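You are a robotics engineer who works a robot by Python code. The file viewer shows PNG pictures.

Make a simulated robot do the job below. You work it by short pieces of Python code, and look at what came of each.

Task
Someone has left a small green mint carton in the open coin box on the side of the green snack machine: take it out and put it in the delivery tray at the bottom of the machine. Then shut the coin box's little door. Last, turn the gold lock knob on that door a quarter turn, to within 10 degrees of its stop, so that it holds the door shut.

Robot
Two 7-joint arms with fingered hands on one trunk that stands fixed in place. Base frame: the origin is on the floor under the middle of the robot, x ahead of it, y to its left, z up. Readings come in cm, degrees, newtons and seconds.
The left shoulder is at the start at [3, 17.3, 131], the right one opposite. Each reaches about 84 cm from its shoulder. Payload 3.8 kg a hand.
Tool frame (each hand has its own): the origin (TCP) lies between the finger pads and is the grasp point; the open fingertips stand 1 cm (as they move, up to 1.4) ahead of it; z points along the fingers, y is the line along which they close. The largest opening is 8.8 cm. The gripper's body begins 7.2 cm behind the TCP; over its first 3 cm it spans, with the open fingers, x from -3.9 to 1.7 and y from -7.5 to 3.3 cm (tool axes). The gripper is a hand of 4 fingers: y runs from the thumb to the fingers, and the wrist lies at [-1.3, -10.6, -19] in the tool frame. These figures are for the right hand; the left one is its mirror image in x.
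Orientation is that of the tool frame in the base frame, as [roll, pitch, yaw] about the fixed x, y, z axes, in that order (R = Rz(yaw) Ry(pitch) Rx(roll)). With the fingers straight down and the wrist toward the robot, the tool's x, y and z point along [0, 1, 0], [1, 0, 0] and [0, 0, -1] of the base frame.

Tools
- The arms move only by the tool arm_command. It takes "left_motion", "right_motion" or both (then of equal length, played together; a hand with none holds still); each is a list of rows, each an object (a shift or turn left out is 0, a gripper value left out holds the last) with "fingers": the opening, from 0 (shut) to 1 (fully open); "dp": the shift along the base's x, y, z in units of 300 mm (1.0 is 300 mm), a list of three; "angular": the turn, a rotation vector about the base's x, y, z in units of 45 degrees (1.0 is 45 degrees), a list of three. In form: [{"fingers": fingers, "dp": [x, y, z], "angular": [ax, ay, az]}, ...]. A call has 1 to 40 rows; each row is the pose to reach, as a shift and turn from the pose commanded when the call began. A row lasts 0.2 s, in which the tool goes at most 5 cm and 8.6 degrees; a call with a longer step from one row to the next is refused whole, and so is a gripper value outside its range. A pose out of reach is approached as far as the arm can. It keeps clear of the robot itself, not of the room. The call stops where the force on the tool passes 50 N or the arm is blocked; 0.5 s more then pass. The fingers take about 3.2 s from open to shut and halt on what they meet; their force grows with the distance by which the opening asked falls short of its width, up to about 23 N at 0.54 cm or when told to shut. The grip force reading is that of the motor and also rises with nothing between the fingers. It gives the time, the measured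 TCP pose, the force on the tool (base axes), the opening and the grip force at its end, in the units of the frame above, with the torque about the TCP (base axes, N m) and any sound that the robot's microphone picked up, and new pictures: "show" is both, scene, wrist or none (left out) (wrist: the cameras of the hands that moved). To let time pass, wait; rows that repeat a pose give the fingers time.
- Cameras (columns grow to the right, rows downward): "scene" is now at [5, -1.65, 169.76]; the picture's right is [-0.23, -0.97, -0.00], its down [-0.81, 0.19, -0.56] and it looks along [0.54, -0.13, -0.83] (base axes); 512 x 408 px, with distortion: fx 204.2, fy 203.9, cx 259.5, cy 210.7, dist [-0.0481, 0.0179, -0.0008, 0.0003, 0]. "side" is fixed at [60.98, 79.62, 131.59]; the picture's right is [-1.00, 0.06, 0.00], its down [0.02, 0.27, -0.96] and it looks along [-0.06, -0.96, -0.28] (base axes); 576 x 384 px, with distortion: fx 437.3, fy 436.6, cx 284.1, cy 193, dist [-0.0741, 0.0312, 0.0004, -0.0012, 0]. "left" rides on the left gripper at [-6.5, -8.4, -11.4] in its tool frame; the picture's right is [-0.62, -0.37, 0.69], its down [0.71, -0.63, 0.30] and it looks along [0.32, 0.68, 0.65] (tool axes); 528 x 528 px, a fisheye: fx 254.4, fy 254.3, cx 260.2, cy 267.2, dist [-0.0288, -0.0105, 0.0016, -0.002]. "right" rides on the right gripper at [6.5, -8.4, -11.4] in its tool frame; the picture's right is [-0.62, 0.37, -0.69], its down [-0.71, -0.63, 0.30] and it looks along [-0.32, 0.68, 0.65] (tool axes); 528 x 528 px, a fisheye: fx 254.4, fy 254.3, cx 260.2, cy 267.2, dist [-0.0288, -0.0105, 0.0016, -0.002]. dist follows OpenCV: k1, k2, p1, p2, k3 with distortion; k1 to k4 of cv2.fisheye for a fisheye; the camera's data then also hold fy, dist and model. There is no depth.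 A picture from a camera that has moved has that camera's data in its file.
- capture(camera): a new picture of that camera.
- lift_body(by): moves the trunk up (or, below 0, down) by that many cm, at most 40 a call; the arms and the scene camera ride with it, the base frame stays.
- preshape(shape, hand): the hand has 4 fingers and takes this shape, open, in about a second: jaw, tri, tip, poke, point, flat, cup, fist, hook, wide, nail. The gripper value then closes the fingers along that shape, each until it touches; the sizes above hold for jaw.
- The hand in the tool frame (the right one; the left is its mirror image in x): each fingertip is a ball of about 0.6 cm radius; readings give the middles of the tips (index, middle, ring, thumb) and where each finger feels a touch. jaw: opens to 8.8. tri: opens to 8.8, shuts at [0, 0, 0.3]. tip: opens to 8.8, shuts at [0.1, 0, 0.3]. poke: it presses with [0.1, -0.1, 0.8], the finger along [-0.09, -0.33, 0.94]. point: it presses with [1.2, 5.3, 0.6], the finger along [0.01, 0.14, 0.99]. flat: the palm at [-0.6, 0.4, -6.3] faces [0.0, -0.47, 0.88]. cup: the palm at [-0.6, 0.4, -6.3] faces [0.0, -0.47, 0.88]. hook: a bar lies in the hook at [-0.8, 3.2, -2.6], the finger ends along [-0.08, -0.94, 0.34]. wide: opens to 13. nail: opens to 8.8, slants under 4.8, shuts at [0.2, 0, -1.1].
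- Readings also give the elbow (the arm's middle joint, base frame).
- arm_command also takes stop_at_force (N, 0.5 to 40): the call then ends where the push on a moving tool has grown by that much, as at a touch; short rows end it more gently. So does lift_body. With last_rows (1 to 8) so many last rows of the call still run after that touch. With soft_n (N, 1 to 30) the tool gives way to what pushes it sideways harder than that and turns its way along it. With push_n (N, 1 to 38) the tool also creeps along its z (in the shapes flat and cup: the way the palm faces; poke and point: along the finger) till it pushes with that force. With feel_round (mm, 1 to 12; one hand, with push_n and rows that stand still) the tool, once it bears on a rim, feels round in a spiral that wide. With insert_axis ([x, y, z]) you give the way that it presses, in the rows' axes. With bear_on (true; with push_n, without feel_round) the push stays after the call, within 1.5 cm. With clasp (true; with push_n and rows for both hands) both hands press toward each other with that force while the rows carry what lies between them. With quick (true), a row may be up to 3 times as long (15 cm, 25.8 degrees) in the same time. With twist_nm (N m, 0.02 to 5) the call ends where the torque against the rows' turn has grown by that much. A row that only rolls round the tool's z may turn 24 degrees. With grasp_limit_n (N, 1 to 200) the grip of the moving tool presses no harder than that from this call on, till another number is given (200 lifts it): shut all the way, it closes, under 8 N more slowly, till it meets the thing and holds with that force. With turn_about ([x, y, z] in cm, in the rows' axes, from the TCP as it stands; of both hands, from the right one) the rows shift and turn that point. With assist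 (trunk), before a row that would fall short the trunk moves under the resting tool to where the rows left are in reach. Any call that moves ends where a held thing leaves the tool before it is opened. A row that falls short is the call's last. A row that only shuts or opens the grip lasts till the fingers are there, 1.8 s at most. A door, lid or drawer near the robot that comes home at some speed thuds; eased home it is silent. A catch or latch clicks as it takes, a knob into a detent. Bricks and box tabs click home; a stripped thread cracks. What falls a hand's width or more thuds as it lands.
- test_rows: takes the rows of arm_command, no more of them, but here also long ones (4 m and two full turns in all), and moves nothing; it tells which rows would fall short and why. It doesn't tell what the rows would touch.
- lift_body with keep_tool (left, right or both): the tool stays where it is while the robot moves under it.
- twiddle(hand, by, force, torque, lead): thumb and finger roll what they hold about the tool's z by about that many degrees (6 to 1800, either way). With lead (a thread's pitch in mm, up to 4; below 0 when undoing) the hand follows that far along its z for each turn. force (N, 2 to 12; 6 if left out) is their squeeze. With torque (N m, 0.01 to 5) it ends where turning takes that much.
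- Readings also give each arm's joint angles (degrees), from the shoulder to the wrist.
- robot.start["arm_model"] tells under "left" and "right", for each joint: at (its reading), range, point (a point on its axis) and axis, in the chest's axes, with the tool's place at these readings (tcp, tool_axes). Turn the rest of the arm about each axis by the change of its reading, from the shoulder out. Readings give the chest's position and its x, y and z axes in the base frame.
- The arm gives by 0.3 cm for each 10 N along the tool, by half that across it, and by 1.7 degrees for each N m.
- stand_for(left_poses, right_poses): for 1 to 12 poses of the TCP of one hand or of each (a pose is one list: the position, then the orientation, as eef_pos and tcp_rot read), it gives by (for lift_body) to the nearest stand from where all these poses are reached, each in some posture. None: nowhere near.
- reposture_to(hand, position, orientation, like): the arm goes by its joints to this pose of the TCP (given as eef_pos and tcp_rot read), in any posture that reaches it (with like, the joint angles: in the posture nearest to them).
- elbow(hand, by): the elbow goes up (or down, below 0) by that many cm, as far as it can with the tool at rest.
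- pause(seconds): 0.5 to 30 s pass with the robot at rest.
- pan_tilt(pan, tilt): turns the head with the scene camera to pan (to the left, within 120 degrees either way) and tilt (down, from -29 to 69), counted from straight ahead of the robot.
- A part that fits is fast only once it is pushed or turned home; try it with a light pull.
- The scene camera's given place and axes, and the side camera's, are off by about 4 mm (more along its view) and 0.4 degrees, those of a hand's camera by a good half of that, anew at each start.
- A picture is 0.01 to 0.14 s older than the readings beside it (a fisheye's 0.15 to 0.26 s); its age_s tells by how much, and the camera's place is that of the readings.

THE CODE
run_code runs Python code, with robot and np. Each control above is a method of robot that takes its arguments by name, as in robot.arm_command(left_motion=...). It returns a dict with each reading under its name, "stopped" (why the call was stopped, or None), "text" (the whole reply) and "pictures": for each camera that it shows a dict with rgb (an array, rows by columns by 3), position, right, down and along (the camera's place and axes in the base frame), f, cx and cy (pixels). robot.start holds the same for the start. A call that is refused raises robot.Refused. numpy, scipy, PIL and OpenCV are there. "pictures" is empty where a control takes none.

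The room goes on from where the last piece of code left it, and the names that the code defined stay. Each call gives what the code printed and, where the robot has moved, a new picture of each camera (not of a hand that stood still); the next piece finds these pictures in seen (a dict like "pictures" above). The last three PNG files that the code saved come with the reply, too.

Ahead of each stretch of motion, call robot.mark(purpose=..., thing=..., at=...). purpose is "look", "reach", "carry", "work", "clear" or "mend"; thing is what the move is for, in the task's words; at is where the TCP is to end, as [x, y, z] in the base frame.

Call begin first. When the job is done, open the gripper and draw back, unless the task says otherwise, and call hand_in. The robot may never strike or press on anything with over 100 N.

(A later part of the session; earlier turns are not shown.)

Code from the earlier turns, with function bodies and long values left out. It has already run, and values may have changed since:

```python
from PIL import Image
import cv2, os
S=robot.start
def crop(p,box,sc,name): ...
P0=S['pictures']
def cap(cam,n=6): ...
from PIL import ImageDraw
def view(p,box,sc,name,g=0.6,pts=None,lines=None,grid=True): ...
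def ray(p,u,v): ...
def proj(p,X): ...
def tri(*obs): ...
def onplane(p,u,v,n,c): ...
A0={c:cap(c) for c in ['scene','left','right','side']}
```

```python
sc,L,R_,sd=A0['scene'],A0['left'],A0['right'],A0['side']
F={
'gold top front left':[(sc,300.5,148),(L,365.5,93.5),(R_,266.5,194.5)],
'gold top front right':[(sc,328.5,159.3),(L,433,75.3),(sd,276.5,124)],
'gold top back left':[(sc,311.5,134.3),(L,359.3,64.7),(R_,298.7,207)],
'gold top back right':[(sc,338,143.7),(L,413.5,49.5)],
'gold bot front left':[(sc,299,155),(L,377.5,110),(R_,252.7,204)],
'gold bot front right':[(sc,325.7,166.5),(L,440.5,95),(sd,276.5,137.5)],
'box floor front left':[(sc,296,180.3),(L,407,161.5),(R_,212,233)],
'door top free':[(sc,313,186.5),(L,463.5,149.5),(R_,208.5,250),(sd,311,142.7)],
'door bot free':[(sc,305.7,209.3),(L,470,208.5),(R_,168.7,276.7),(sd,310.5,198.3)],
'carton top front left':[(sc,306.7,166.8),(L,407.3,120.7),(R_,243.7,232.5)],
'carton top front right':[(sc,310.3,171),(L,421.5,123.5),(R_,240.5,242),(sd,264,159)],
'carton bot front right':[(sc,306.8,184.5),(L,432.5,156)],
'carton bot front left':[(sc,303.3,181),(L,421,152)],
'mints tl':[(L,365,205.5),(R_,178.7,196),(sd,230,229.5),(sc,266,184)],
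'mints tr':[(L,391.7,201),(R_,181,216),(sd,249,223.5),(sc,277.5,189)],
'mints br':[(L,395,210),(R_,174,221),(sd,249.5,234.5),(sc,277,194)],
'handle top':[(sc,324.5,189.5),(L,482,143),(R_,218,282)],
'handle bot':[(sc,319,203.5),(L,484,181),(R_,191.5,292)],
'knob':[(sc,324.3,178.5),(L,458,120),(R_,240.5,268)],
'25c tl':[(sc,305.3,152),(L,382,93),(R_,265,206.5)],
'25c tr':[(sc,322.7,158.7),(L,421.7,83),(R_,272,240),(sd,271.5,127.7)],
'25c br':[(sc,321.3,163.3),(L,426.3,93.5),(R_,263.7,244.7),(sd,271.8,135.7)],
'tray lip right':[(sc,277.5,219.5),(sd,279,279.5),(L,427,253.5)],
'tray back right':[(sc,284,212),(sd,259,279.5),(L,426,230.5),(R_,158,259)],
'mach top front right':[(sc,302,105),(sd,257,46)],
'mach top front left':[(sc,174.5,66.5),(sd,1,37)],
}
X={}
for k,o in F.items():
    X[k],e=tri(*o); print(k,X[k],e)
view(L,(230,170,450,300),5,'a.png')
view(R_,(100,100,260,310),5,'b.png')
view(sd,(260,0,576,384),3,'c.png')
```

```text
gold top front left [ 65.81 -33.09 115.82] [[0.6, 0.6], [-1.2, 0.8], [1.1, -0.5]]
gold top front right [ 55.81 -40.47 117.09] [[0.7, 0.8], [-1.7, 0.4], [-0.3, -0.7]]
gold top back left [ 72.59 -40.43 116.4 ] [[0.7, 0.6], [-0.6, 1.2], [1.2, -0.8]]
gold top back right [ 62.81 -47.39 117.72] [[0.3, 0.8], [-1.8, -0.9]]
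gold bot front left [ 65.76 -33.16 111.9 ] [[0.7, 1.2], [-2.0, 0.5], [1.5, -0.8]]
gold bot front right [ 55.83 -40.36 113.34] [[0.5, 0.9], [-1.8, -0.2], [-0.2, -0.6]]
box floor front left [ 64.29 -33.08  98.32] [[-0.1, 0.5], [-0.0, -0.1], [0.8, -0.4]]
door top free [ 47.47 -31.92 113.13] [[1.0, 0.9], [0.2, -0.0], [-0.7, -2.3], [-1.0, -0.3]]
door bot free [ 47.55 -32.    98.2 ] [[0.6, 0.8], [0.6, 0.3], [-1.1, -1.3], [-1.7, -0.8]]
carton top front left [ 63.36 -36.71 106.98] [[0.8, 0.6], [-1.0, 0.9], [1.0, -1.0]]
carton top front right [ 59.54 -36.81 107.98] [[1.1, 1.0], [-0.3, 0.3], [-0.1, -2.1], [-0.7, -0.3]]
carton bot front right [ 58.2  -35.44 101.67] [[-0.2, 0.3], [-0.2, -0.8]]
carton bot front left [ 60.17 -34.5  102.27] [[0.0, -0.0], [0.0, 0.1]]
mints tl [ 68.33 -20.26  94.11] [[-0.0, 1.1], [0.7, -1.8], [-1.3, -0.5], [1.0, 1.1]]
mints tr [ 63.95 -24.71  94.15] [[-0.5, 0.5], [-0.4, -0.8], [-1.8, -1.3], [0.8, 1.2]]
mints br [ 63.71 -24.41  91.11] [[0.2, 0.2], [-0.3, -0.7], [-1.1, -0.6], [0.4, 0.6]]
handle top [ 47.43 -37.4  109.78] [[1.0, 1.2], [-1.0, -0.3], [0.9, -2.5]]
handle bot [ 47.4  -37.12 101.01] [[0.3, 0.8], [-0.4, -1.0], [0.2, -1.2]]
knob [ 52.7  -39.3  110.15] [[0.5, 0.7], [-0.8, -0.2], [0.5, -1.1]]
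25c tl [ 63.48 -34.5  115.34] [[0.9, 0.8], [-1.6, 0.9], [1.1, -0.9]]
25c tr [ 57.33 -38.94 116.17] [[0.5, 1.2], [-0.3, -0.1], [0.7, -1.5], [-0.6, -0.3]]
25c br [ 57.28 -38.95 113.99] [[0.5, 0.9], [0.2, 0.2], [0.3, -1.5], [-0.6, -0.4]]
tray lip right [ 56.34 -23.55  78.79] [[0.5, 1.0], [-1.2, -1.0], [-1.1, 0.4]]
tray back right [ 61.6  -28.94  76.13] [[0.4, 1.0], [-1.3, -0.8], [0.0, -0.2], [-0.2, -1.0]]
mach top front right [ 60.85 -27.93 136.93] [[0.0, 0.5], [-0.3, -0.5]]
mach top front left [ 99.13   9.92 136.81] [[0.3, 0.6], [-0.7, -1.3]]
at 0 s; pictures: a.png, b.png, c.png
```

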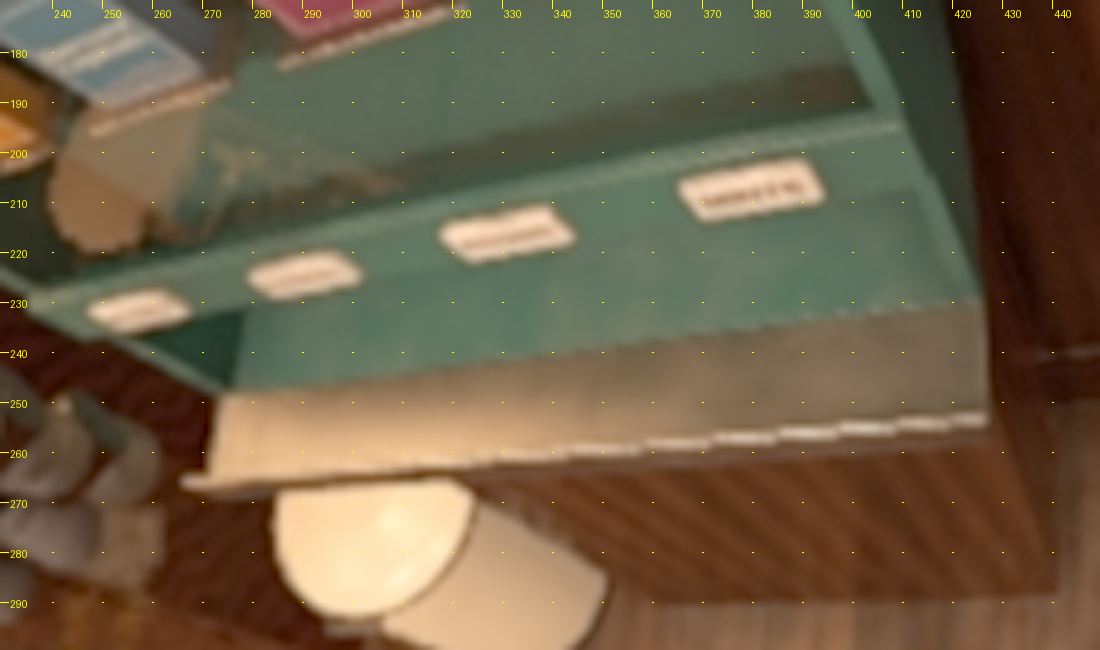

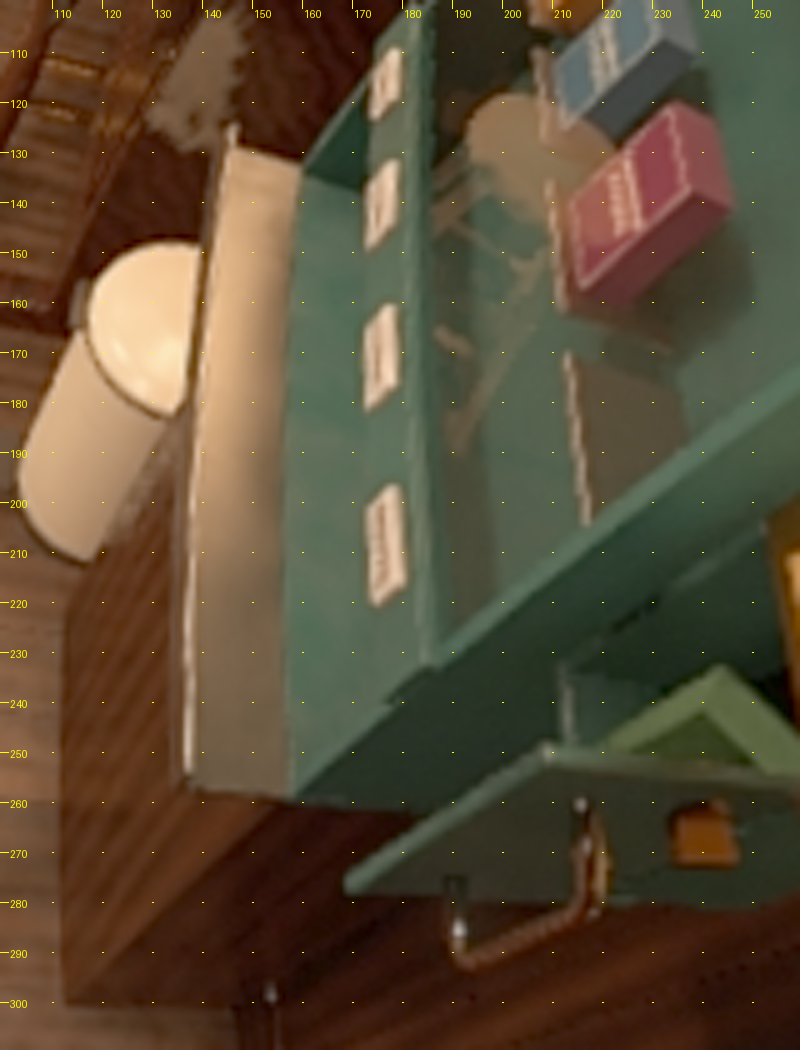

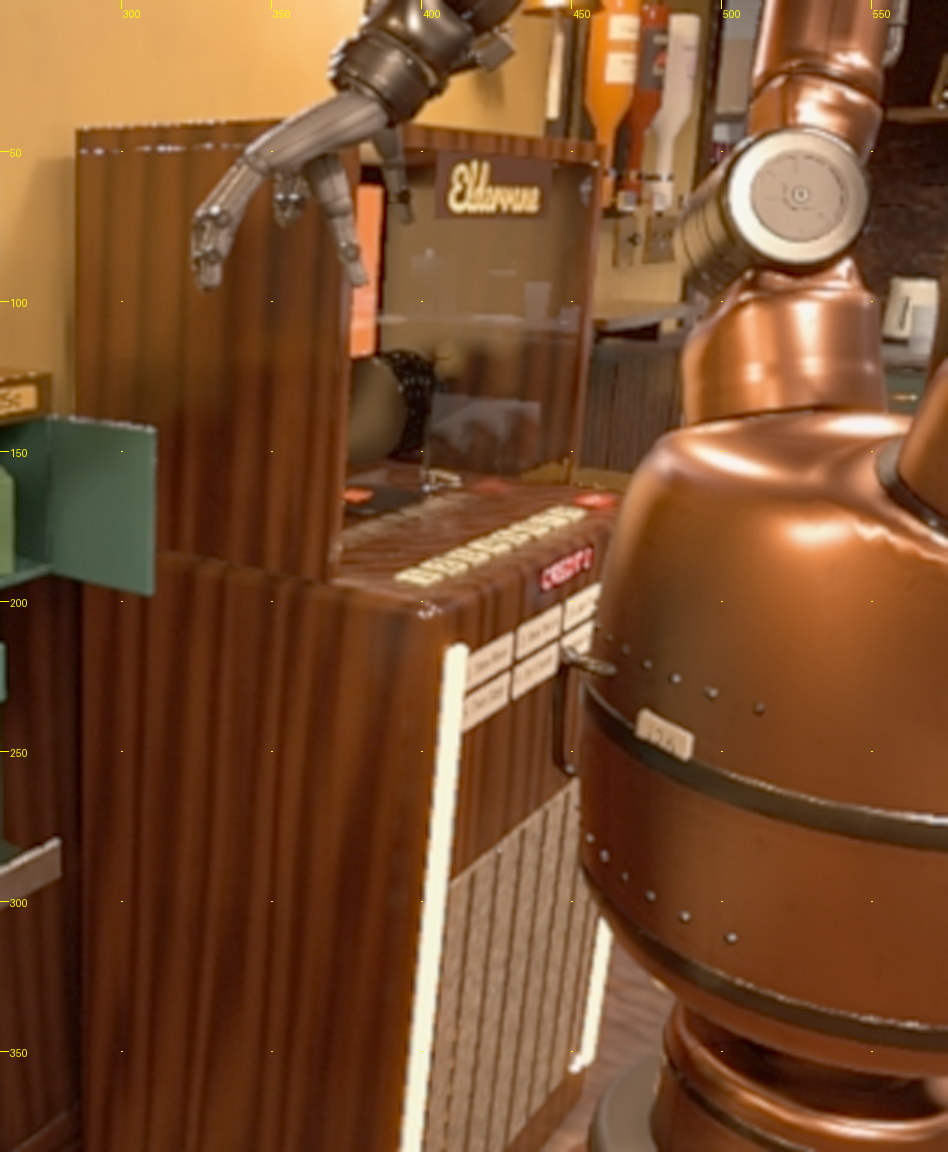

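```python
from scipy.optimize import least_squares
from scipy.spatial.transform import Rotation as Rot
def adj(p,c):
    q=dict(p); B=np.array([p['right'],p['down'],p['along']]).T
    B2=B@Rot.from_rotvec(np.radians(c[3:])).as_matrix()
    q['position']=p['position']+B@c[:3]; q['right'],q['down'],q['along']=B2.T
    return q
par0=dict(psi=-45,ox=61,oy=-28,ga=6,gb0=0,gb1=-12,gz1=117,gz0=113,ga1=16,fz=98.7,da=-6,db=-12,dz1=113,dz0=98,
          ca=5,cb=-6,cpsi=-25,cw=2.2,cl=6,cz1=108,W=54,H=137,D=20,la=-6,lz=79,tz=76,ma=-0.5,mb0=10,mb1=4,mz1=94,mz0=91,qb0=-2,qb1=-10,qz1=116,qz0=114,rz1=95,rz0=90)
names=list(par0)
def M2B(P,a,b,z):
    s=np.radians(P['psi']); return np.array([P['ox']+a*np.cos(s)-b*np.sin(s),P['oy']+a*np.sin(s)+b*np.cos(s),z])
def cart(P,l,w,z):
    s=np.radians(P['cpsi']); return (P['ca']+l*P['cl']*np.cos(s)-w*P['cw']/2*np.sin(s),P['cb']+l*P['cl']*np.sin(s)+w*P['cw']/2*np.cos(s),z)
MODEL=[
(lambda P:(P['ga'],P['gb0'],P['gz1']),[('scene',300.5,148),('left',365.5,93.5),('right',266.5,194.5)]),
(lambda P:(P['ga'],P['gb1'],P['gz1']),[('scene',328.5,159.3),('left',433,75.3),('side',276.5,124)]),
(lambda P:(P['ga1'],P['gb0'],P['gz1']),[('scene',311.5,134.3),('left',359.3,64.7),('right',298.7,207)]),
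(lambda P:(P['ga1'],P['gb1'],P['gz1']),[('scene',338,143.7),('left',413.5,49.5)]),
(lambda P:(P['ga'],P['gb0'],P['gz0']),[('scene',299,155),('left',377.5,110),('right',252.7,204)]),
(lambda P:(P['ga'],P['gb1'],P['gz0']),[('scene',325.7,166.5),('left',440.5,95),('side',276.5,137.5)]),
(lambda P:(P['ga'],P['gb0']-0.3,P['fz']),[('scene',296,180.3),('left',407,161.5),('right',212,233)]),
(lambda P:(P['ga'],P['gb1']+0.3,P['fz']),[('side',275.5,187.7)]),
(lambda P:(P['da'],P['db'],P['dz1']),[('scene',313,186.5),('left',463.5,149.5),('right',208.5,250),('side',311,142.7)]),
(lambda P:(P['da'],P['db'],P['dz0']),[('scene',305.7,209.3),('left',470,208.5),('right',168.7,276.7),('side',310.5,198.3)]),
(lambda P:cart(P,0,1,P['cz1']),[('scene',306.7,166.8),('left',407.3,120.7),('right',243.7,232.5)]),
(lambda P:cart(P,0,-1,P['cz1']),[('scene',310.3,171),('left',421.5,123.5),('right',240.5,242),('side',264,159)]),
(lambda P:cart(P,0,-1,P['fz']),[('scene',306.8,184.5),('left',432.5,156),('side',264.3,191.3)]),
(lambda P:cart(P,0,1,P['fz']),[('scene',303.3,181),('left',421,152)]),
(lambda P:cart(P,1,-1,P['cz1']),[('left',433,101)]),
(lambda P:(P['ma'],P['mb0'],P['mz1']),[('left',365,205.5),('right',178.7,196),('side',230,229.5),('scene',266,184)]),
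(lambda P:(P['ma'],P['mb1'],P['mz1']),[('left',391.7,201),('right',181,216),('side',249,223.5),('scene',277.5,189)]),
(lambda P:(P['ma'],P['mb1'],P['mz0']),[('left',395,210),('right',174,221),('side',249.5,234.5),('scene',277,194)]),
(lambda P:(P['ga'],P['qb0'],P['qz1']),[('scene',305.3,152),('left',382,93),('right',265,206.5)]),
(lambda P:(P['ga'],P['qb1'],P['qz1']),[('scene',322.7,158.7),('left',421.7,83),('right',272,240),('side',271.5,127.7)]),
(lambda P:(P['ga'],P['qb1'],P['qz0']),[('scene',321.3,163.3),('left',426.3,93.5),('right',263.7,244.7),('side',271.8,135.7)]),
(lambda P:(P['la'],0,P['lz']),[('scene',277.5,219.5),('side',279,279.5),('left',427,253.5),('right',137,254.5)]),
(lambda P:(P['la'],P['W'],P['lz']),[('left',265.5,265.7),('right',146,124),('scene',199.5,180.5)]),
(lambda P:(0,0,P['tz']),[('scene',284,212),('side',259,279.5),('left',426,230.5),('right',158,259)]),
(lambda P:(0,P['W'],P['tz']),[('side',58,377),('left',273,248.5),('right',159.5,132.5)]),
(lambda P:(0,0,P['H']),[('scene',302,105),('side',257,46)]),
(lambda P:(0,P['W'],P['H']),[('scene',174.5,66.5),('side',1,37)]),
(lambda P:(P['D'],0,P['H']),[('scene',329.3,76),('right',385,178)]),
(lambda P:(P['D'],P['W'],P['H']),[('scene',213,46.5)]),
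(lambda P:(P['ma'],0,P['rz1']),[('side',261,214),('left',409.5,195),('right',184.5,233)]),
(lambda P:(P['ma'],0,P['rz0']),[('side',261.3,232.7),('right',176.3,240)]),
(lambda P:(P['ma'],P['W'],P['rz1']),[('side',43.5,288.5)]),
(lambda P:(P['ma'],P['W'],P['rz0']),[('side',48,314.5)]),
]
cams=['scene','left','right','side']; sig={'scene':1,'side':1,'left':.55,'right':.55}
def res(x,show=False):
    P=dict(zip(names,x)); C=x[len(names):].reshape(-1,6); r=[]
    pc={c:adj(A0[c],C[i]) for i,c in enumerate(cams)}
    for f,obs in MODEL:
        Xw=M2B(P,*f(P)); e=[proj(pc[c],Xw)-[u,v] for c,u,v in obs]
        if show: print(np.round(f(P),1),np.round(e,1).tolist())
        r+=list(np.ravel(e)/0.6)
    for i,c in enumerate(cams): r+=list(C[i]/(0.3*sig[c]))
    return np.array(r)
sol=least_squares(res,np.r_[list(par0.values()),np.zeros(24)],loss='soft_l1')
PM=dict(zip(names,sol.x)); CC=dict(zip(cams,sol.x[len(names):].reshape(-1,6)))
res(sol.x,True)
print({k:round(v,2) for k,v in PM.items()}); print({k:v.round(2) for k,v in CC.items()})
```

```text
[  4.7  -0.7 116.5] [[0.1, 0.3], [1.0, -0.9], [-0.4, -0.2]]
[  4.7 -12.4 116.5] [[0.2, -0.2], [-0.7, 0.4], [0.7, -0.5]]
[ 15.4  -0.7 116.5] [[-0.1, -0.2], [0.4, 0.0], [0.0, 0.0]]
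[ 15.4 -12.4 116.5] [[0.1, -0.0], [-0.1, 0.1]]
[  4.7  -0.7 112.6] [[0.1, 0.9], [-0.0, -0.2], [-0.3, -0.5]]
[  4.7 -12.4 112.6] [[0.3, 0.1], [-0.4, -0.0], [0.7, 0.2]]
[ 4.7 -1.  98.3] [[-1.2, -0.5], [-0.4, -0.2], [0.2, -0.1]]
[  4.7 -12.1  98.3] [[1.1, 0.0]]
[ -7.4 -12.1 112.6] [[0.2, -0.1], [0.0, -0.0], [0.0, -0.1], [0.1, 0.2]]
[ -7.4 -12.1  97.6] [[-0.1, -0.1], [0.2, 0.1], [-0.2, 0.0], [-0.6, -0.2]]
[  6.4  -4.6 107.3] [[0.3, -0.3], [0.3, -0.2], [0.6, 0.0]]
[  4.7  -7.  107.3] [[0.3, 0.0], [-0.1, 0.3], [-0.4, -0.1], [-0.2, 0.6]]
[ 4.7 -7.  98.3] [[-0.2, 0.5], [0.6, 0.3], [-0.2, 0.1]]
[ 6.4 -4.6 98.3] [[0.1, -0.4], [0.0, 0.1]]
[ 10.5 -11.1 107.3] [[-0.3, -0.1]]
[-1.  10.9 93.6] [[-0.1, 0.3], [0.7, -0.0], [-0.1, -0.1], [0.3, 0.3]]
[-1.   4.7 93.6] [[-0.8, 0.3], [-0.6, 0.7], [-0.6, -0.6], [-0.1, 0.4]]
[-1.   4.7 90.3] [[0.3, -1.2], [0.6, 1.4], [-0.8, 0.4], [-0.0, -0.4]]
[  4.7  -3.  115.6] [[0.2, 0.2], [-0.1, -0.0], [-0.1, 0.0]]
[  4.7 -10.1 115.6] [[-0.4, 0.0], [-0.1, -0.1], [0.3, 0.5], [-0.1, 0.1]]
[  4.7 -10.1 113.4] [[-0.3, -0.3], [0.0, 0.0], [0.1, 0.2], [-0.4, 0.1]]
[-7.3  0.  78. ] [[0.0, 0.4], [0.2, 0.2], [-1.1, -0.1], [0.6, -0.3]]
[-7.3 54.2 78. ] [[0.7, 0.5], [0.2, -0.1], [-0.8, -0.9]]
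[ 0.   0.  75.7] [[-0.4, 0.4], [0.5, -0.5], [-0.3, -0.1], [-0.5, -0.2]]
[ 0.  54.2 75.7] [[-0.1, -0.1], [0.7, 0.8], [-0.1, -0.0]]
[  0.    0.  136.2] [[0.4, -0.2], [-0.5, 0.9]]
[  0.   54.2 136.2] [[0.2, 0.1], [-0.2, -0.0]]
[ 23.4   0.  136.2] [[-0.0, -0.1], [0.9, -0.1]]
[ 23.4  54.2 136.2] [[-0.2, 0.7]]
[-1.   0.  94.8] [[0.5, -0.0], [0.6, -0.2], [-0.6, -1.2]]
[-1.   0.  89.6] [[0.4, -0.3], [-1.9, 0.2]]
[-1.  54.2 94.8] [[-0.0, 0.0]]
[-1.  54.2 89.6] [[0.1, -0.1]]
{'psi': np.float64(-44.86), 'ox': np.float64(61.49), 'oy': np.float64(-28.72), 'ga': np.float64(4.73), 'gb0': np.float64(-0.69), 'gb1': np.float64(-12.42), 'gz1': np.float64(116.54), 'gz0': np.float64(112.62), 'ga1': np.float64(15.41), 'fz': np.float64(98.28), 'da': np.float64(-7.39), 'db': np.float64(-12.13), 'dz1': np.float64(112.6), 'dz0': np.float64(97.63), 'ca': np.float64(5.57), 'cb': np.float64(-5.8), 'cpsi': np.float64(-35.02), 'cw': np.float64(2.94), 'cl': np.float64(7.1), 'cz1': np.float64(107.26), 'W': np.float64(54.16), 'H': np.float64(136.22), 'D': np.float64(23.36), 'la': np.float64(-7.25), 'lz': np.float64(77.99), 'tz': np.float64(75.7), 'ma': np.float64(-1.05), 'mb0': np.float64(10.94), 'mb1': np.float64(4.73), 'mz1': np.float64(93.58), 'mz0': np.float64(90.34), 'qb0': np.float64(-2.97), 'qb1': np.float64(-10.09), 'qz1': np.float64(115.59), 'qz0': np.float64(113.4), 'rz1': np.float64(94.76), 'rz0': np.float64(89.64)}
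{'scene': array([ 0.23,  0.02, -0.06, -0.35,  0.01,  0.12]), 'left': array([ 0.04, -0.04,  0.08, -0.49,  0.14, -0.09]), 'right': array([-0.06, -0.04, -0.48,  0.08, -0.03,  0.07]), 'side': array([-0.38,  0.06,  0.11, -0.16, -0.04, -0.22])}
at 0 s; pictures: none, as the robot has not moved
```

```python
AC={c:adj(A0[c],CC[c]) for c in cams}
sc,L,R_,sd=AC['scene'],AC['left'],AC['right'],AC['side']
def m2b(a,b,z): return M2B(PM,a,b,z)
def b2m(X):
    s=np.radians(PM['psi']); X=np.array(X,float); dx=X[...,0]-PM['ox']; dy=X[...,1]-PM['oy']
    return np.stack([dx*np.cos(s)+dy*np.sin(s),-dx*np.sin(s)+dy*np.cos(s),X[...,2]],-1)
for k,o in {
'handle top':[(sc,324.5,189.5),(L,482,143),(R_,218,282)],
'handle bot':[(sc,319,203.5),(L,484,181),(R_,191.5,292)],
'knob':[(sc,324.3,178.5),(L,458,120),(R_,240.5,268)],
'knob c1':[(sc,328,177),(L,461,112.7),(R_,247.3,272.3)],
'knob c2':[(sc,325.5,182),(L,466.5,125),(R_,234.5,272)],
'juke top back':[(sc,443,97),(sd,284.5,42)],
'juke low front':[(sc,345,281),(sd,412,214),(R_,80,378)],
'key1':[(sc,365,269),(sd,399,192),(R_,138,434)],
}.items():
    x,e=tri(*o); print(k,x,b2m(x).round(1),e)
print('tray back',b2m(onplane(sd,231,270,[0,0,1],75.7)))
# hand outline with tool grid
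tcp=np.array(S['left_eef_pos']); Rl=Rot.from_euler('xyz',S['left_tcp_rot'],degrees=True).as_matrix()
ln=[(tcp+Rl@[0,y,-22],tcp+Rl@[0,y,2]) for y in (-15,-10,-5,0,5)]+[(tcp+Rl@[0,-17,z],tcp+Rl@[0,8,z]) for z in (-20,-15,-10,-5,0)]
view(sd,(310,0,450,110),8,'a.png',lines=ln,pts=[tcp+Rl@np.array(t) for t in S['left_fingertips']]+[L['position'],tcp+Rl@[1.3,-10.6,-19]])
view(sc,(210,115,420,215),6,'b.png',pts=[L['position'],R_['position']])
view(R_,(0,0,528,528),2,'c.png')
```

```text
handle top [ 47.36 -37.46 109.45] [ -3.9 -16.2 109.4] [[0.3, 0.4], [-0.1, 0.3], [0.7, -0.9]]
handle bot [ 47.27 -37.14 100.67] [ -4.1 -16.  100.7] [[-0.4, 0.1], [0.2, -0.5], [0.2, 0.2]]
knob [ 52.57 -39.28 109.93] [  1.1 -13.8 109.9] [[-0.2, -0.1], [0.2, -0.0], [-0.0, 0.3]]
knob c1 [ 52.34 -40.52 110.74] [  1.8 -14.8 110.7] [[-0.2, -0.1], [0.2, -0.1], [-0.1, 0.3]]
knob c2 [ 50.48 -38.65 110.39] [ -0.8 -14.8 110.4] [[-0.4, -0.2], [0.7, 0.3], [0.3, 0.5]]
juke top back [ 52.2  -69.65 139.29] [ 22.3 -35.6 139.3] [[0.3, -1.4], [0.7, 1.0]]
juke low front [ 18.59 -33.91  92.74] [-26.7 -33.9  92.7] [[-10.4, -2.9], [-0.3, -2.6], [5.4, 17.7]]
key1 [ 18.61 -45.58  95.04] [-18.5 -42.2  95. ] [[0.1, -0.2], [0.4, 0.1], [0.1, -0.3]]
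tray back [ 9.91513543  1.50950585 75.7       ]
at 0 s; pictures: a.png, b.png, c.png
```

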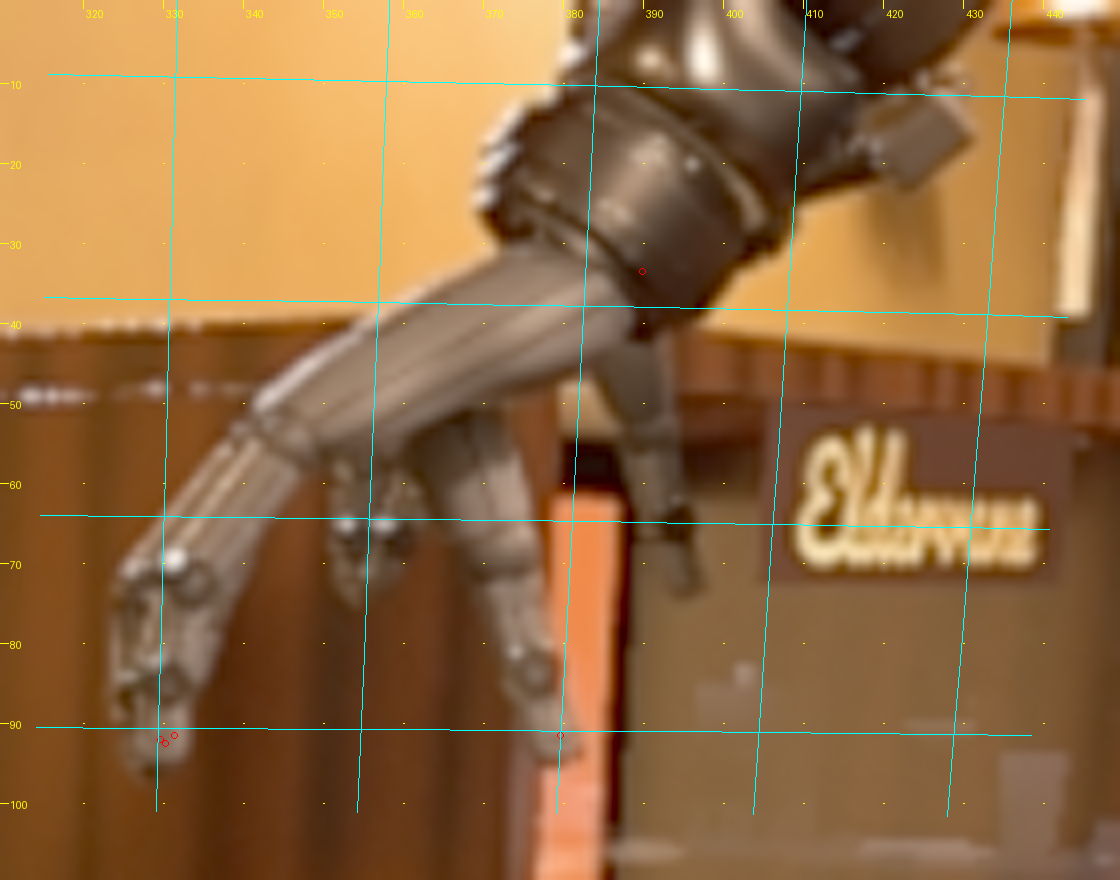

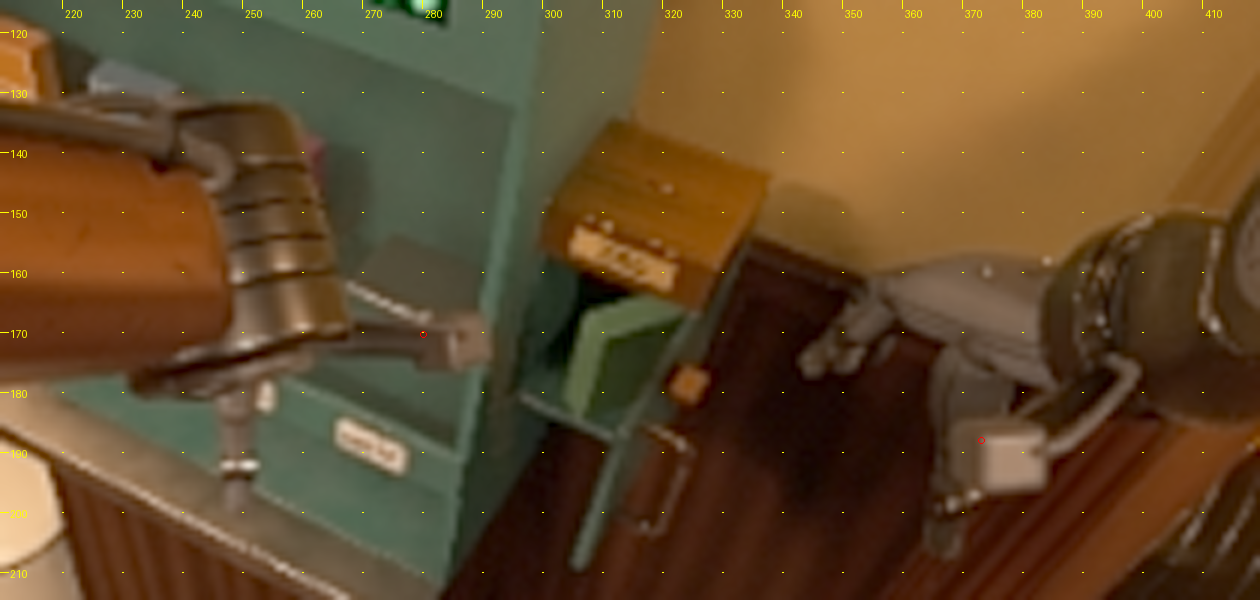

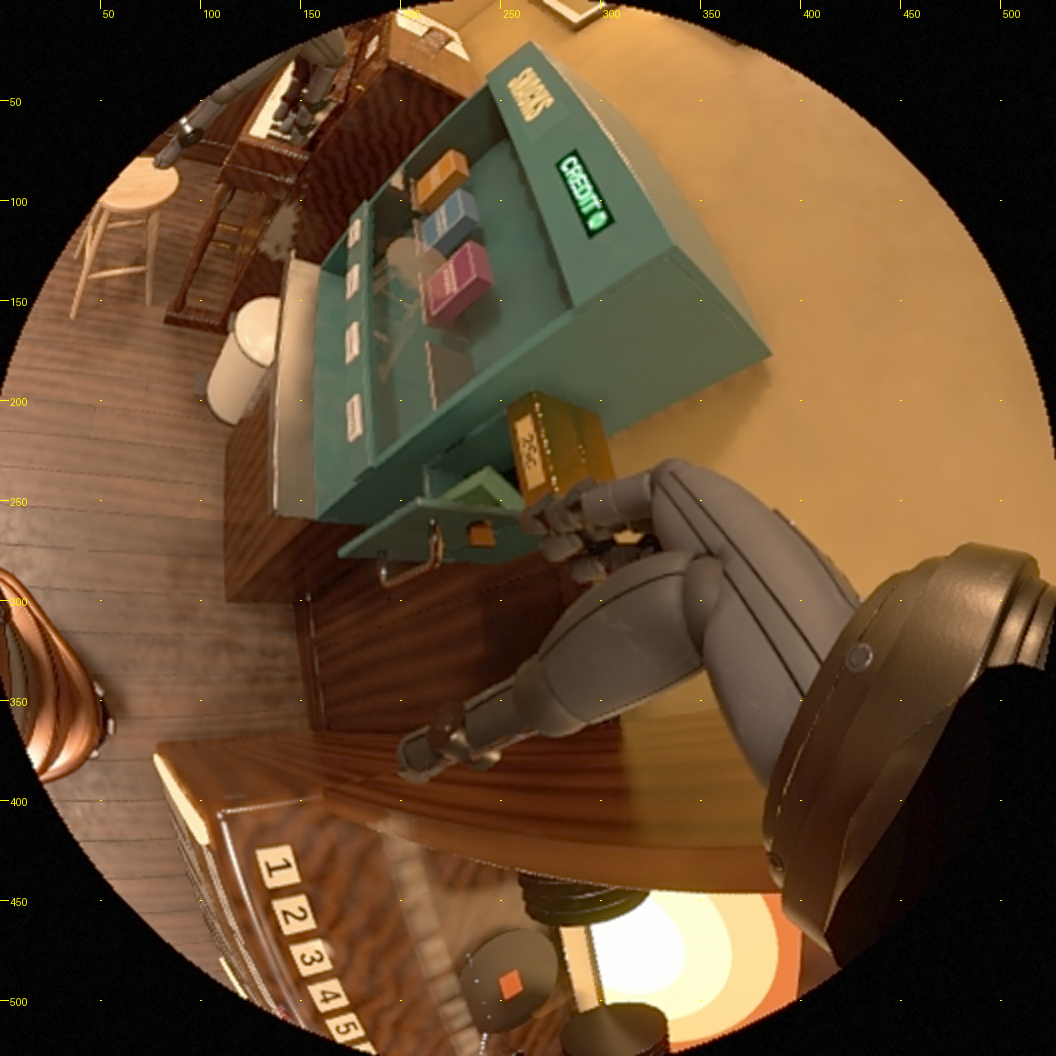

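```python
AM=S['arm_model']
def fk(h,q,chest):
    m=AM[h]; Rr=np.eye(3); t=np.zeros(3); pts=[]
    for i in range(7):
        p=np.array(m['point'][i]); ax=np.array(m['axis'][i]); ax=ax/np.linalg.norm(ax)
        pts.append(Rr@p+t+chest)
        Ri=Rot.from_rotvec(ax*np.radians(q[i]-m['at'][i])).as_matrix()
        t=t+Rr@(p-Ri@p); Rr=Rr@Ri
    return Rr@np.array(m['tcp'])+t+chest, Rr@np.array(m['tool_axes']).T, np.array(pts)
def Rhand(theta,pitch,roll=0):
    # right hand; theta: yaw in machine frame; pitch down; roll 0 = thumb left, + = clockwise seen from behind
    y=np.radians(PM['psi']+theta); p=np.radians(pitch)
    z=np.array([np.cos(y)*np.cos(p),np.sin(y)*np.cos(p),-np.sin(p)]); yy=np.array([np.sin(y),-np.cos(y),0])
    return np.array([np.cross(yy,z),yy,z]).T@Rot.from_euler('z',roll,degrees=True).as_matrix()
def eul(Rm): return Rot.from_matrix(Rm).as_euler('xyz',degrees=True)
def pose(p,Rm): return [float(v) for v in list(p)+list(eul(Rm))]
KP={'grasp':(m2b(6.7,-6.35,105),Rhand(-10,8)),'pre':(m2b(-9,-5.5,106),Rhand(-10,8)),
    'tray':(m2b(-2.5,10,82.4),Rhand(25,8)),'handle':(m2b(-4,-16.1,106),Rhand(65,0)),'shut':(m2b(0.4,-3.7,106),Rhand(-5,0)),
    'knob0':(m2b(2.4,-8.2,110),Rhand(0,0,-90)),'knob1':(m2b(2.4,-8.2,110),Rhand(0,0,0)),'knob2':(m2b(2.4,-8.2,110),Rhand(0,0,-180))}
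import warnings; warnings.filterwarnings('ignore')
for k,v in KP.items():
    print(k,np.round(pose(*v),1),robot.stand_for(right_poses=[pose(*v)])['text'])
def ik(h,p,Rm,chest,q0,w=0.002,elb=None):
    rg=np.array(AM[h]['range'])
    def f(q):
        a,b,pts=fk(h,q,chest)
        r=np.r_[a-p,Rot.from_matrix(b@Rm.T).as_rotvec()*20,(q-q0)*w]
        if elb is not None: r=np.r_[r,(pts[3]-elb)*0.02]
        return r
    s=least_squares(f,np.clip(q0,rg[:,0]+.1,rg[:,1]-.1),bounds=(rg[:,0],rg[:,1])); return s.x,np.linalg.norm(s.fun[:6])
from scipy.spatial.transform import Slerp
for dz in (-15,-20,-25):
    chest=np.array(S['chest position'])+[0,0,dz]; q=np.array(S['right_joint angles']); p0,R0,_=fk('right',q,chest)
    print('dz',dz)
    for k in ['pre','grasp','pre','tray','handle','shut','knob0','knob1','knob0','knob2']:
        p1,R1=KP[k]; sl=Slerp([0,1],Rot.from_matrix([R0,R1])); em=0
        for t in np.linspace(0,1,12)[1:]:
            q,e=ik('right',p0+(p1-p0)*t,sl(t).as_matrix(),chest,q); em=max(em,e)
        pts=fk('right',q,chest)[2]
        print(' ',k,q.round(0),round(em,2),'elbow',pts[3].round(0),'wrist',pts[5].round(0)); p0,R0=p1,R1
```

```text
grasp [ 61.8 -37.9 105.  180.  -82.  -54.9] by: -20.0
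pre [ 51.2 -26.3 106.  180.  -82.  -54.9] by: -10.0
tray [  66.8  -19.9   82.4 -180.   -82.   -19.9] by: -30.0
handle [  47.3  -37.3  106.  -159.9  -90.     0. ] by: 0.0
shut [ 59.2 -31.6 106.  130.1 -90.    0. ] by: -20.0
knob0 [ 57.4 -36.2 110.   90.   -0.   45.1] by: -10.0
knob1 [ 57.4 -36.2 110.  135.1 -90.    0. ] by: -10.0
knob2 [ 57.4 -36.2 110.   44.9  90.    0. ] by: 0.0
dz -15
  pre [  -4.   62.   10.   91.   89. -115.   58.] 3.97 elbow [ 33. -19. 128.] wrist [ 49.  -5. 107.]
  grasp [   4.   71.    3.   60.   77. -100.   35.] 0.0 elbow [ 35. -22. 122.] wrist [ 60. -16. 106.]
  pre [  -4.   62.   10.   91.   89. -115.   58.] 0.0 elbow [ 33. -19. 128.] wrist [ 49.  -5. 107.]
  tray [ -3. 106.  -2.  40.  60. -82.  46.] 0.0 elbow [ 33. -12. 105.] wrist [53. -3. 84.]
  handle [  7.  44. -38. 135. -16. -96.  97.] 0.0 elbow [ 27. -29. 134.] wrist [ 26. -34. 105.]
  shut [  -7.   69.   -7.   74.   83. -102.   51.] 0.0 elbow [ 34. -17. 125.] wrist [ 55. -10. 105.]
  knob0 [ -17.   71.  -43.  104.   49. -105.    6.] 0.0 elbow [ 34. -14. 126.] wrist [ 43. -24.  99.]
  knob1 [ -7.  57. -11.  90.  78. -95.  54.] 0.0 elbow [ 32. -20. 131.] wrist [ 51. -15. 109.]
  knob0 [ -17.   71.  -44.  104.   50. -104.    6.] 0.0 elbow [ 34. -14. 126.] wrist [ 43. -24.  99.]
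  knob2 [-35.  84. -86. 122.   1. -80. -27.] 0.0 elbow [ 31.  -4. 124.] wrist [ 36. -30. 111.]
dz -20
  pre [  -7.   55.    9.   93.   91. -115.   54.] 3.49 elbow [ 31. -19. 127.] wrist [ 49.  -5. 107.]
  grasp [   1.   65.    2.   63.   79. -100.   32.] 0.0 elbow [ 34. -22. 121.] wrist [ 60. -16. 106.]
  pre [  -7.   55.    8.   93.   91. -115.   54.] 0.0 elbow [ 31. -19. 127.] wrist [ 49.  -5. 107.]
  tray [ -5.  95.  -1.  55.  61. -85.  49.] 0.0 elbow [ 35. -13. 106.] wrist [53. -3. 84.]
  handle [  8.  30. -33. 138. -19. -86.  91.] 0.0 elbow [ 21. -31. 134.] wrist [ 26. -34. 105.]
  shut [  -9.   62.   -7.   77.   83. -102.   47.] 0.0 elbow [ 33. -17. 124.] wrist [ 55. -10. 105.]
  knob0 [ -20.   62.  -44.  108.   45. -103.    2.] 0.0 elbow [ 32. -15. 126.] wrist [ 43. -24.  99.]
  knob1 [-10.  51. -12.  91.  78. -94.  49.] 0.0 elbow [ 30. -20. 129.] wrist [ 51. -15. 109.]
  knob0 [ -20.   63.  -45.  108.   45. -102.    3.] 0.0 elbow [ 32. -14. 126.] wrist [ 43. -24.  99.]
  knob2 [-39.  74. -89. 123.  -8. -76. -30.] 0.0 elbow [ 29.  -5. 125.] wrist [ 36. -30. 111.]
dz -25
  pre [ -11.   49.    7.   93.   92. -115.   48.] 2.86 elbow [ 29. -19. 125.] wrist [ 49.  -5. 107.]
  grasp [  -1.   60.    0.   63.   80. -100.   28.] 0.0 elbow [ 33. -21. 119.] wrist [ 60. -16. 106.]
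  pre [ -11.   49.    6.   93.   92. -115.   48.] 0.0 elbow [ 29. -19. 125.] wrist [ 49.  -5. 107.]
  tray [ -7.  86.  -1.  65.  63. -86.  49.] 0.0 elbow [ 35. -13. 106.] wrist [53. -3. 84.]
  handle [ 10.  18. -27. 140. -20. -75.  86.] 0.0 elbow [ 15. -31. 133.] wrist [ 26. -34. 105.]
  shut [ -11.   57.   -7.   79.   83. -102.   42.] 0.0 elbow [ 31. -18. 122.] wrist [ 55. -10. 105.]
  knob0 [ -22.   54.  -44.  111.   40. -101.   -3.] 0.0 elbow [ 29. -16. 125.] wrist [ 43. -24.  99.]
  knob1 [-12.  45. -12.  91.  78. -94.  43.] 0.0 elbow [ 28. -20. 127.] wrist [ 51. -15. 109.]
  knob0 [ -23.   54.  -45.  111.   40. -101.   -3.] 0.0 elbow [ 29. -15. 125.] wrist [ 43. -24.  99.]
  knob2 [-44.  62. -91. 122. -16. -70. -36.] 0.0 elbow [ 26.  -6. 126.] wrist [ 36. -30. 111.]
at 0 s; pictures: scene, side
```

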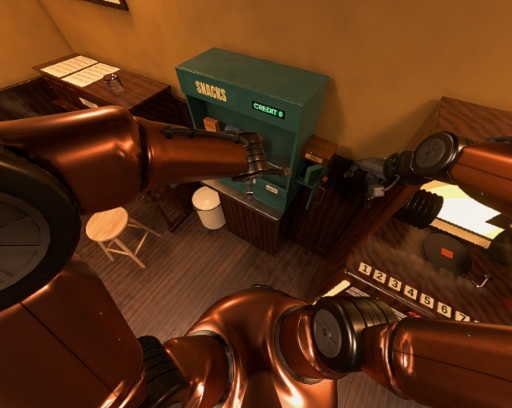

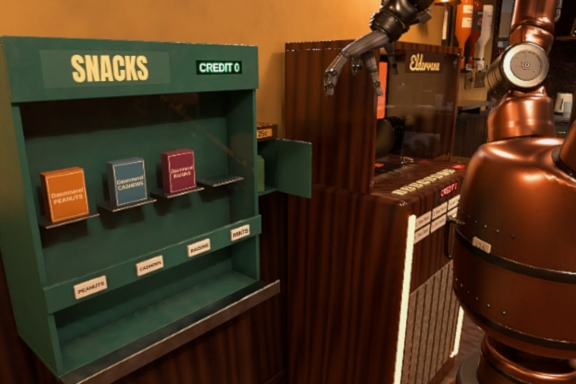

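```python
ST=dict(S)
def upd(r,show=True,h='right'):
    global ST
    ST.update({k:v for k,v in r.items() if k!='pictures'})
    if show: print(r['text']); print('machine frame TCP',b2m(ST[h+'_eef_pos']).round(2))
    return r
def meas(h): return np.array(ST[h+'_eef_pos'],float),Rot.from_euler('xyz',ST[h+'_tcp_rot'],degrees=True).as_matrix()
def torows(p0,R0,path):
    rows=[]
    for p,Rm,f in path:
        d={'dp':((np.array(p)-p0)/30).tolist(),'angular':(np.degrees(Rot.from_matrix(Rm@R0.T).as_rotvec())/45).tolist()}
        if f is not None: d['fingers']=float(f)
        rows.append(d)
    return rows
def ease(n,a=0.2,b=None):
    b=a if b is None else b
    t=(np.arange(n)+0.5)/n; v=np.minimum(1,np.minimum(t/max(a,1e-6),(1-t)/max(b,1e-6))); return np.cumsum(v)/v.sum()
def bez(P,t):
    P=[np.array(p,float) for p in P]
    while len(P)>1: P=[a*(1-t)+b*t for a,b in zip(P[:-1],P[1:])]
    return P[0]
def slerp(R0,R1,t): return Rot.from_rotvec(Rot.from_matrix(R1@R0.T).as_rotvec()*t).as_matrix()@R0
robot.mark(purpose='reach',thing='small green mint carton',at=m2b(6.9,-6.7,105.4).round(1).tolist())
r=upd(robot.lift_body(by=-25,keep_tool='left'))
```

```text
time: 4.2
left_eef_pos: [42.4, -6.72, 127.32]
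left_tcp_rot: [-180.0, 0.0, 90.0]
left_wrist_force: [0.3, -0.2, -1.1]
left_torque: [0.01, 0.01, 0.03]
left_grip_width: 8.76
left_grasp_force: 0.0
left_shape: jaw
left_fingertips: [[-0.42, 4.87, 0.28], [0.91, 4.96, 0.32], [2.33, 5.0, 0.04], [0.01, -4.99, 0.12]]
left_joint angles: [-51.4, 22.3, -1.1, 71.4, -40.4, 77.2, 49.7]
left_elbow: [12.65, 15.59, 137.02]
right_eef_pos: [31.27, -33.09, 105.94]
right_tcp_rot: [-180.0, 0.0, 90.1]
right_wrist_force: [0.3, 0.7, 0.7]
right_torque: [0.02, 0.04, -0.01]
right_grip_width: 8.73
right_grasp_force: 0.1
right_shape: jaw
right_fingertips: [[0.51, 4.85, 0.18], [-0.91, 5.01, 0.3], [-2.32, 5.01, -0.01], [-0.04, -5.0, 0.13]]
right_joint angles: [10.1, -23.3, -13.1, 133.8, -11.6, 27.9, -22.6]
right_elbow: [-6.87, -27.27, 135.29]
trunk travel left (down, up): [-6.7, 52.3]
chest position: [-0.01, 0.04, 106.15]
chest axes: [[1.0, 0.0, 0.0], [0.0, 1.0, 0.0], [0.0, 0.0, 1.0]]
head pan, tilt: [-13.2, 56.1]
machine frame TCP [-18.34 -24.42 105.94]
at 4 s; pictures: scene, right, side
```

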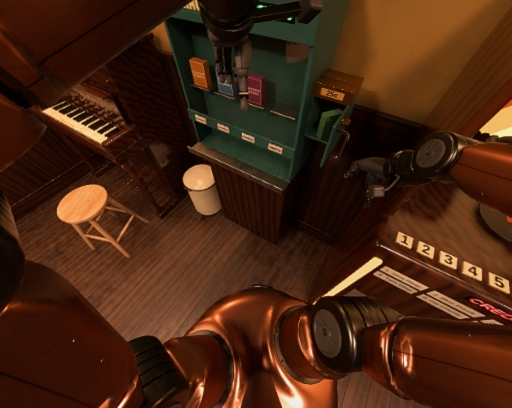

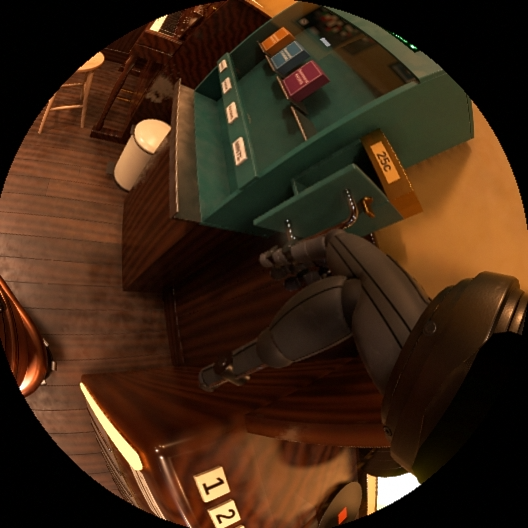

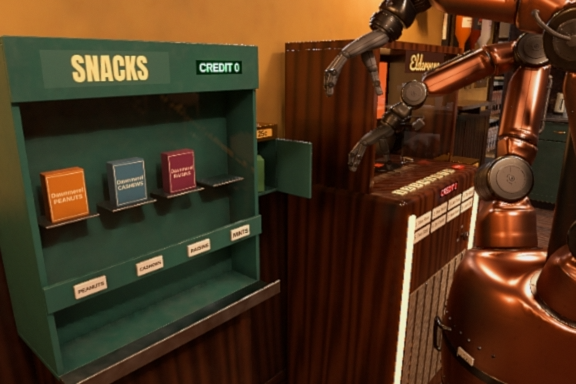

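```python
A1={c:cap(c) for c in ['scene','right']}
view(A1['right'],(245,120,435,255),6,'a.png',g=0.55)
view(A1['scene'],(290,60,375,175),9,'b.png',g=0.55)
view(A1['right'],(340,180,395,235),18,'c.png',g=0.5)
pr,Rr=meas('right'); pl,Rl=meas('left')
n=24; s=ease(n,0.15,0.2)
Rpre=Rhand(4,3); 
pathR=[(bez([pr,m2b(-21,-12,106),m2b(-18,-6,105.6),m2b(-7,-5.3,105.4)],t),slerp(Rr,Rpre,t),1-0.49*min(1,t*1.3)) for t in s]
sl=np.r_[ease(12,0.3),np.ones(n-12)]
Rl1=Rot.from_euler('z',-30,degrees=True).as_matrix()@Rl
pathL=[(pl+(np.array([41,3,129])-pl)*t,slerp(Rl,Rl1,t),None) for t in sl]
rowsR,rowsL=torows(pr,Rr,pathR),torows(pl,Rl,pathL)
print(robot.test_rows(right_motion=rowsR,left_motion=rowsL)['text'])
```

```text
right hand would fall short: row 6, 7, 8, 9, 10, 11, 12, 13, 14, 15, 16, 17, 18, 19, 20, 21, 22, 23, 24 (row 6: joint 4 at its end (1 is at the shoulder); short by 1.2 cm and 6.0 degrees; another posture of the arm reaches the last pose; with assist the robot looks for a place from which the rows are in reach)
left fingertips at the last pose, as now bent (base frame): [[45.0, 0.2, 128.7], [45.8, 1.4, 128.6], [46.5, 2.6, 128.9], [36.7, 5.6, 128.8]]
right fingertips at the last pose, as now bent (base frame): [[49.7, -31.3, 106.0], [49.6, -31.4, 104.5], [49.3, -31.2, 103.2], [56.1, -23.8, 105.5]]
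at 4 s; pictures: scene, side, a.png, b.png, c.png
```

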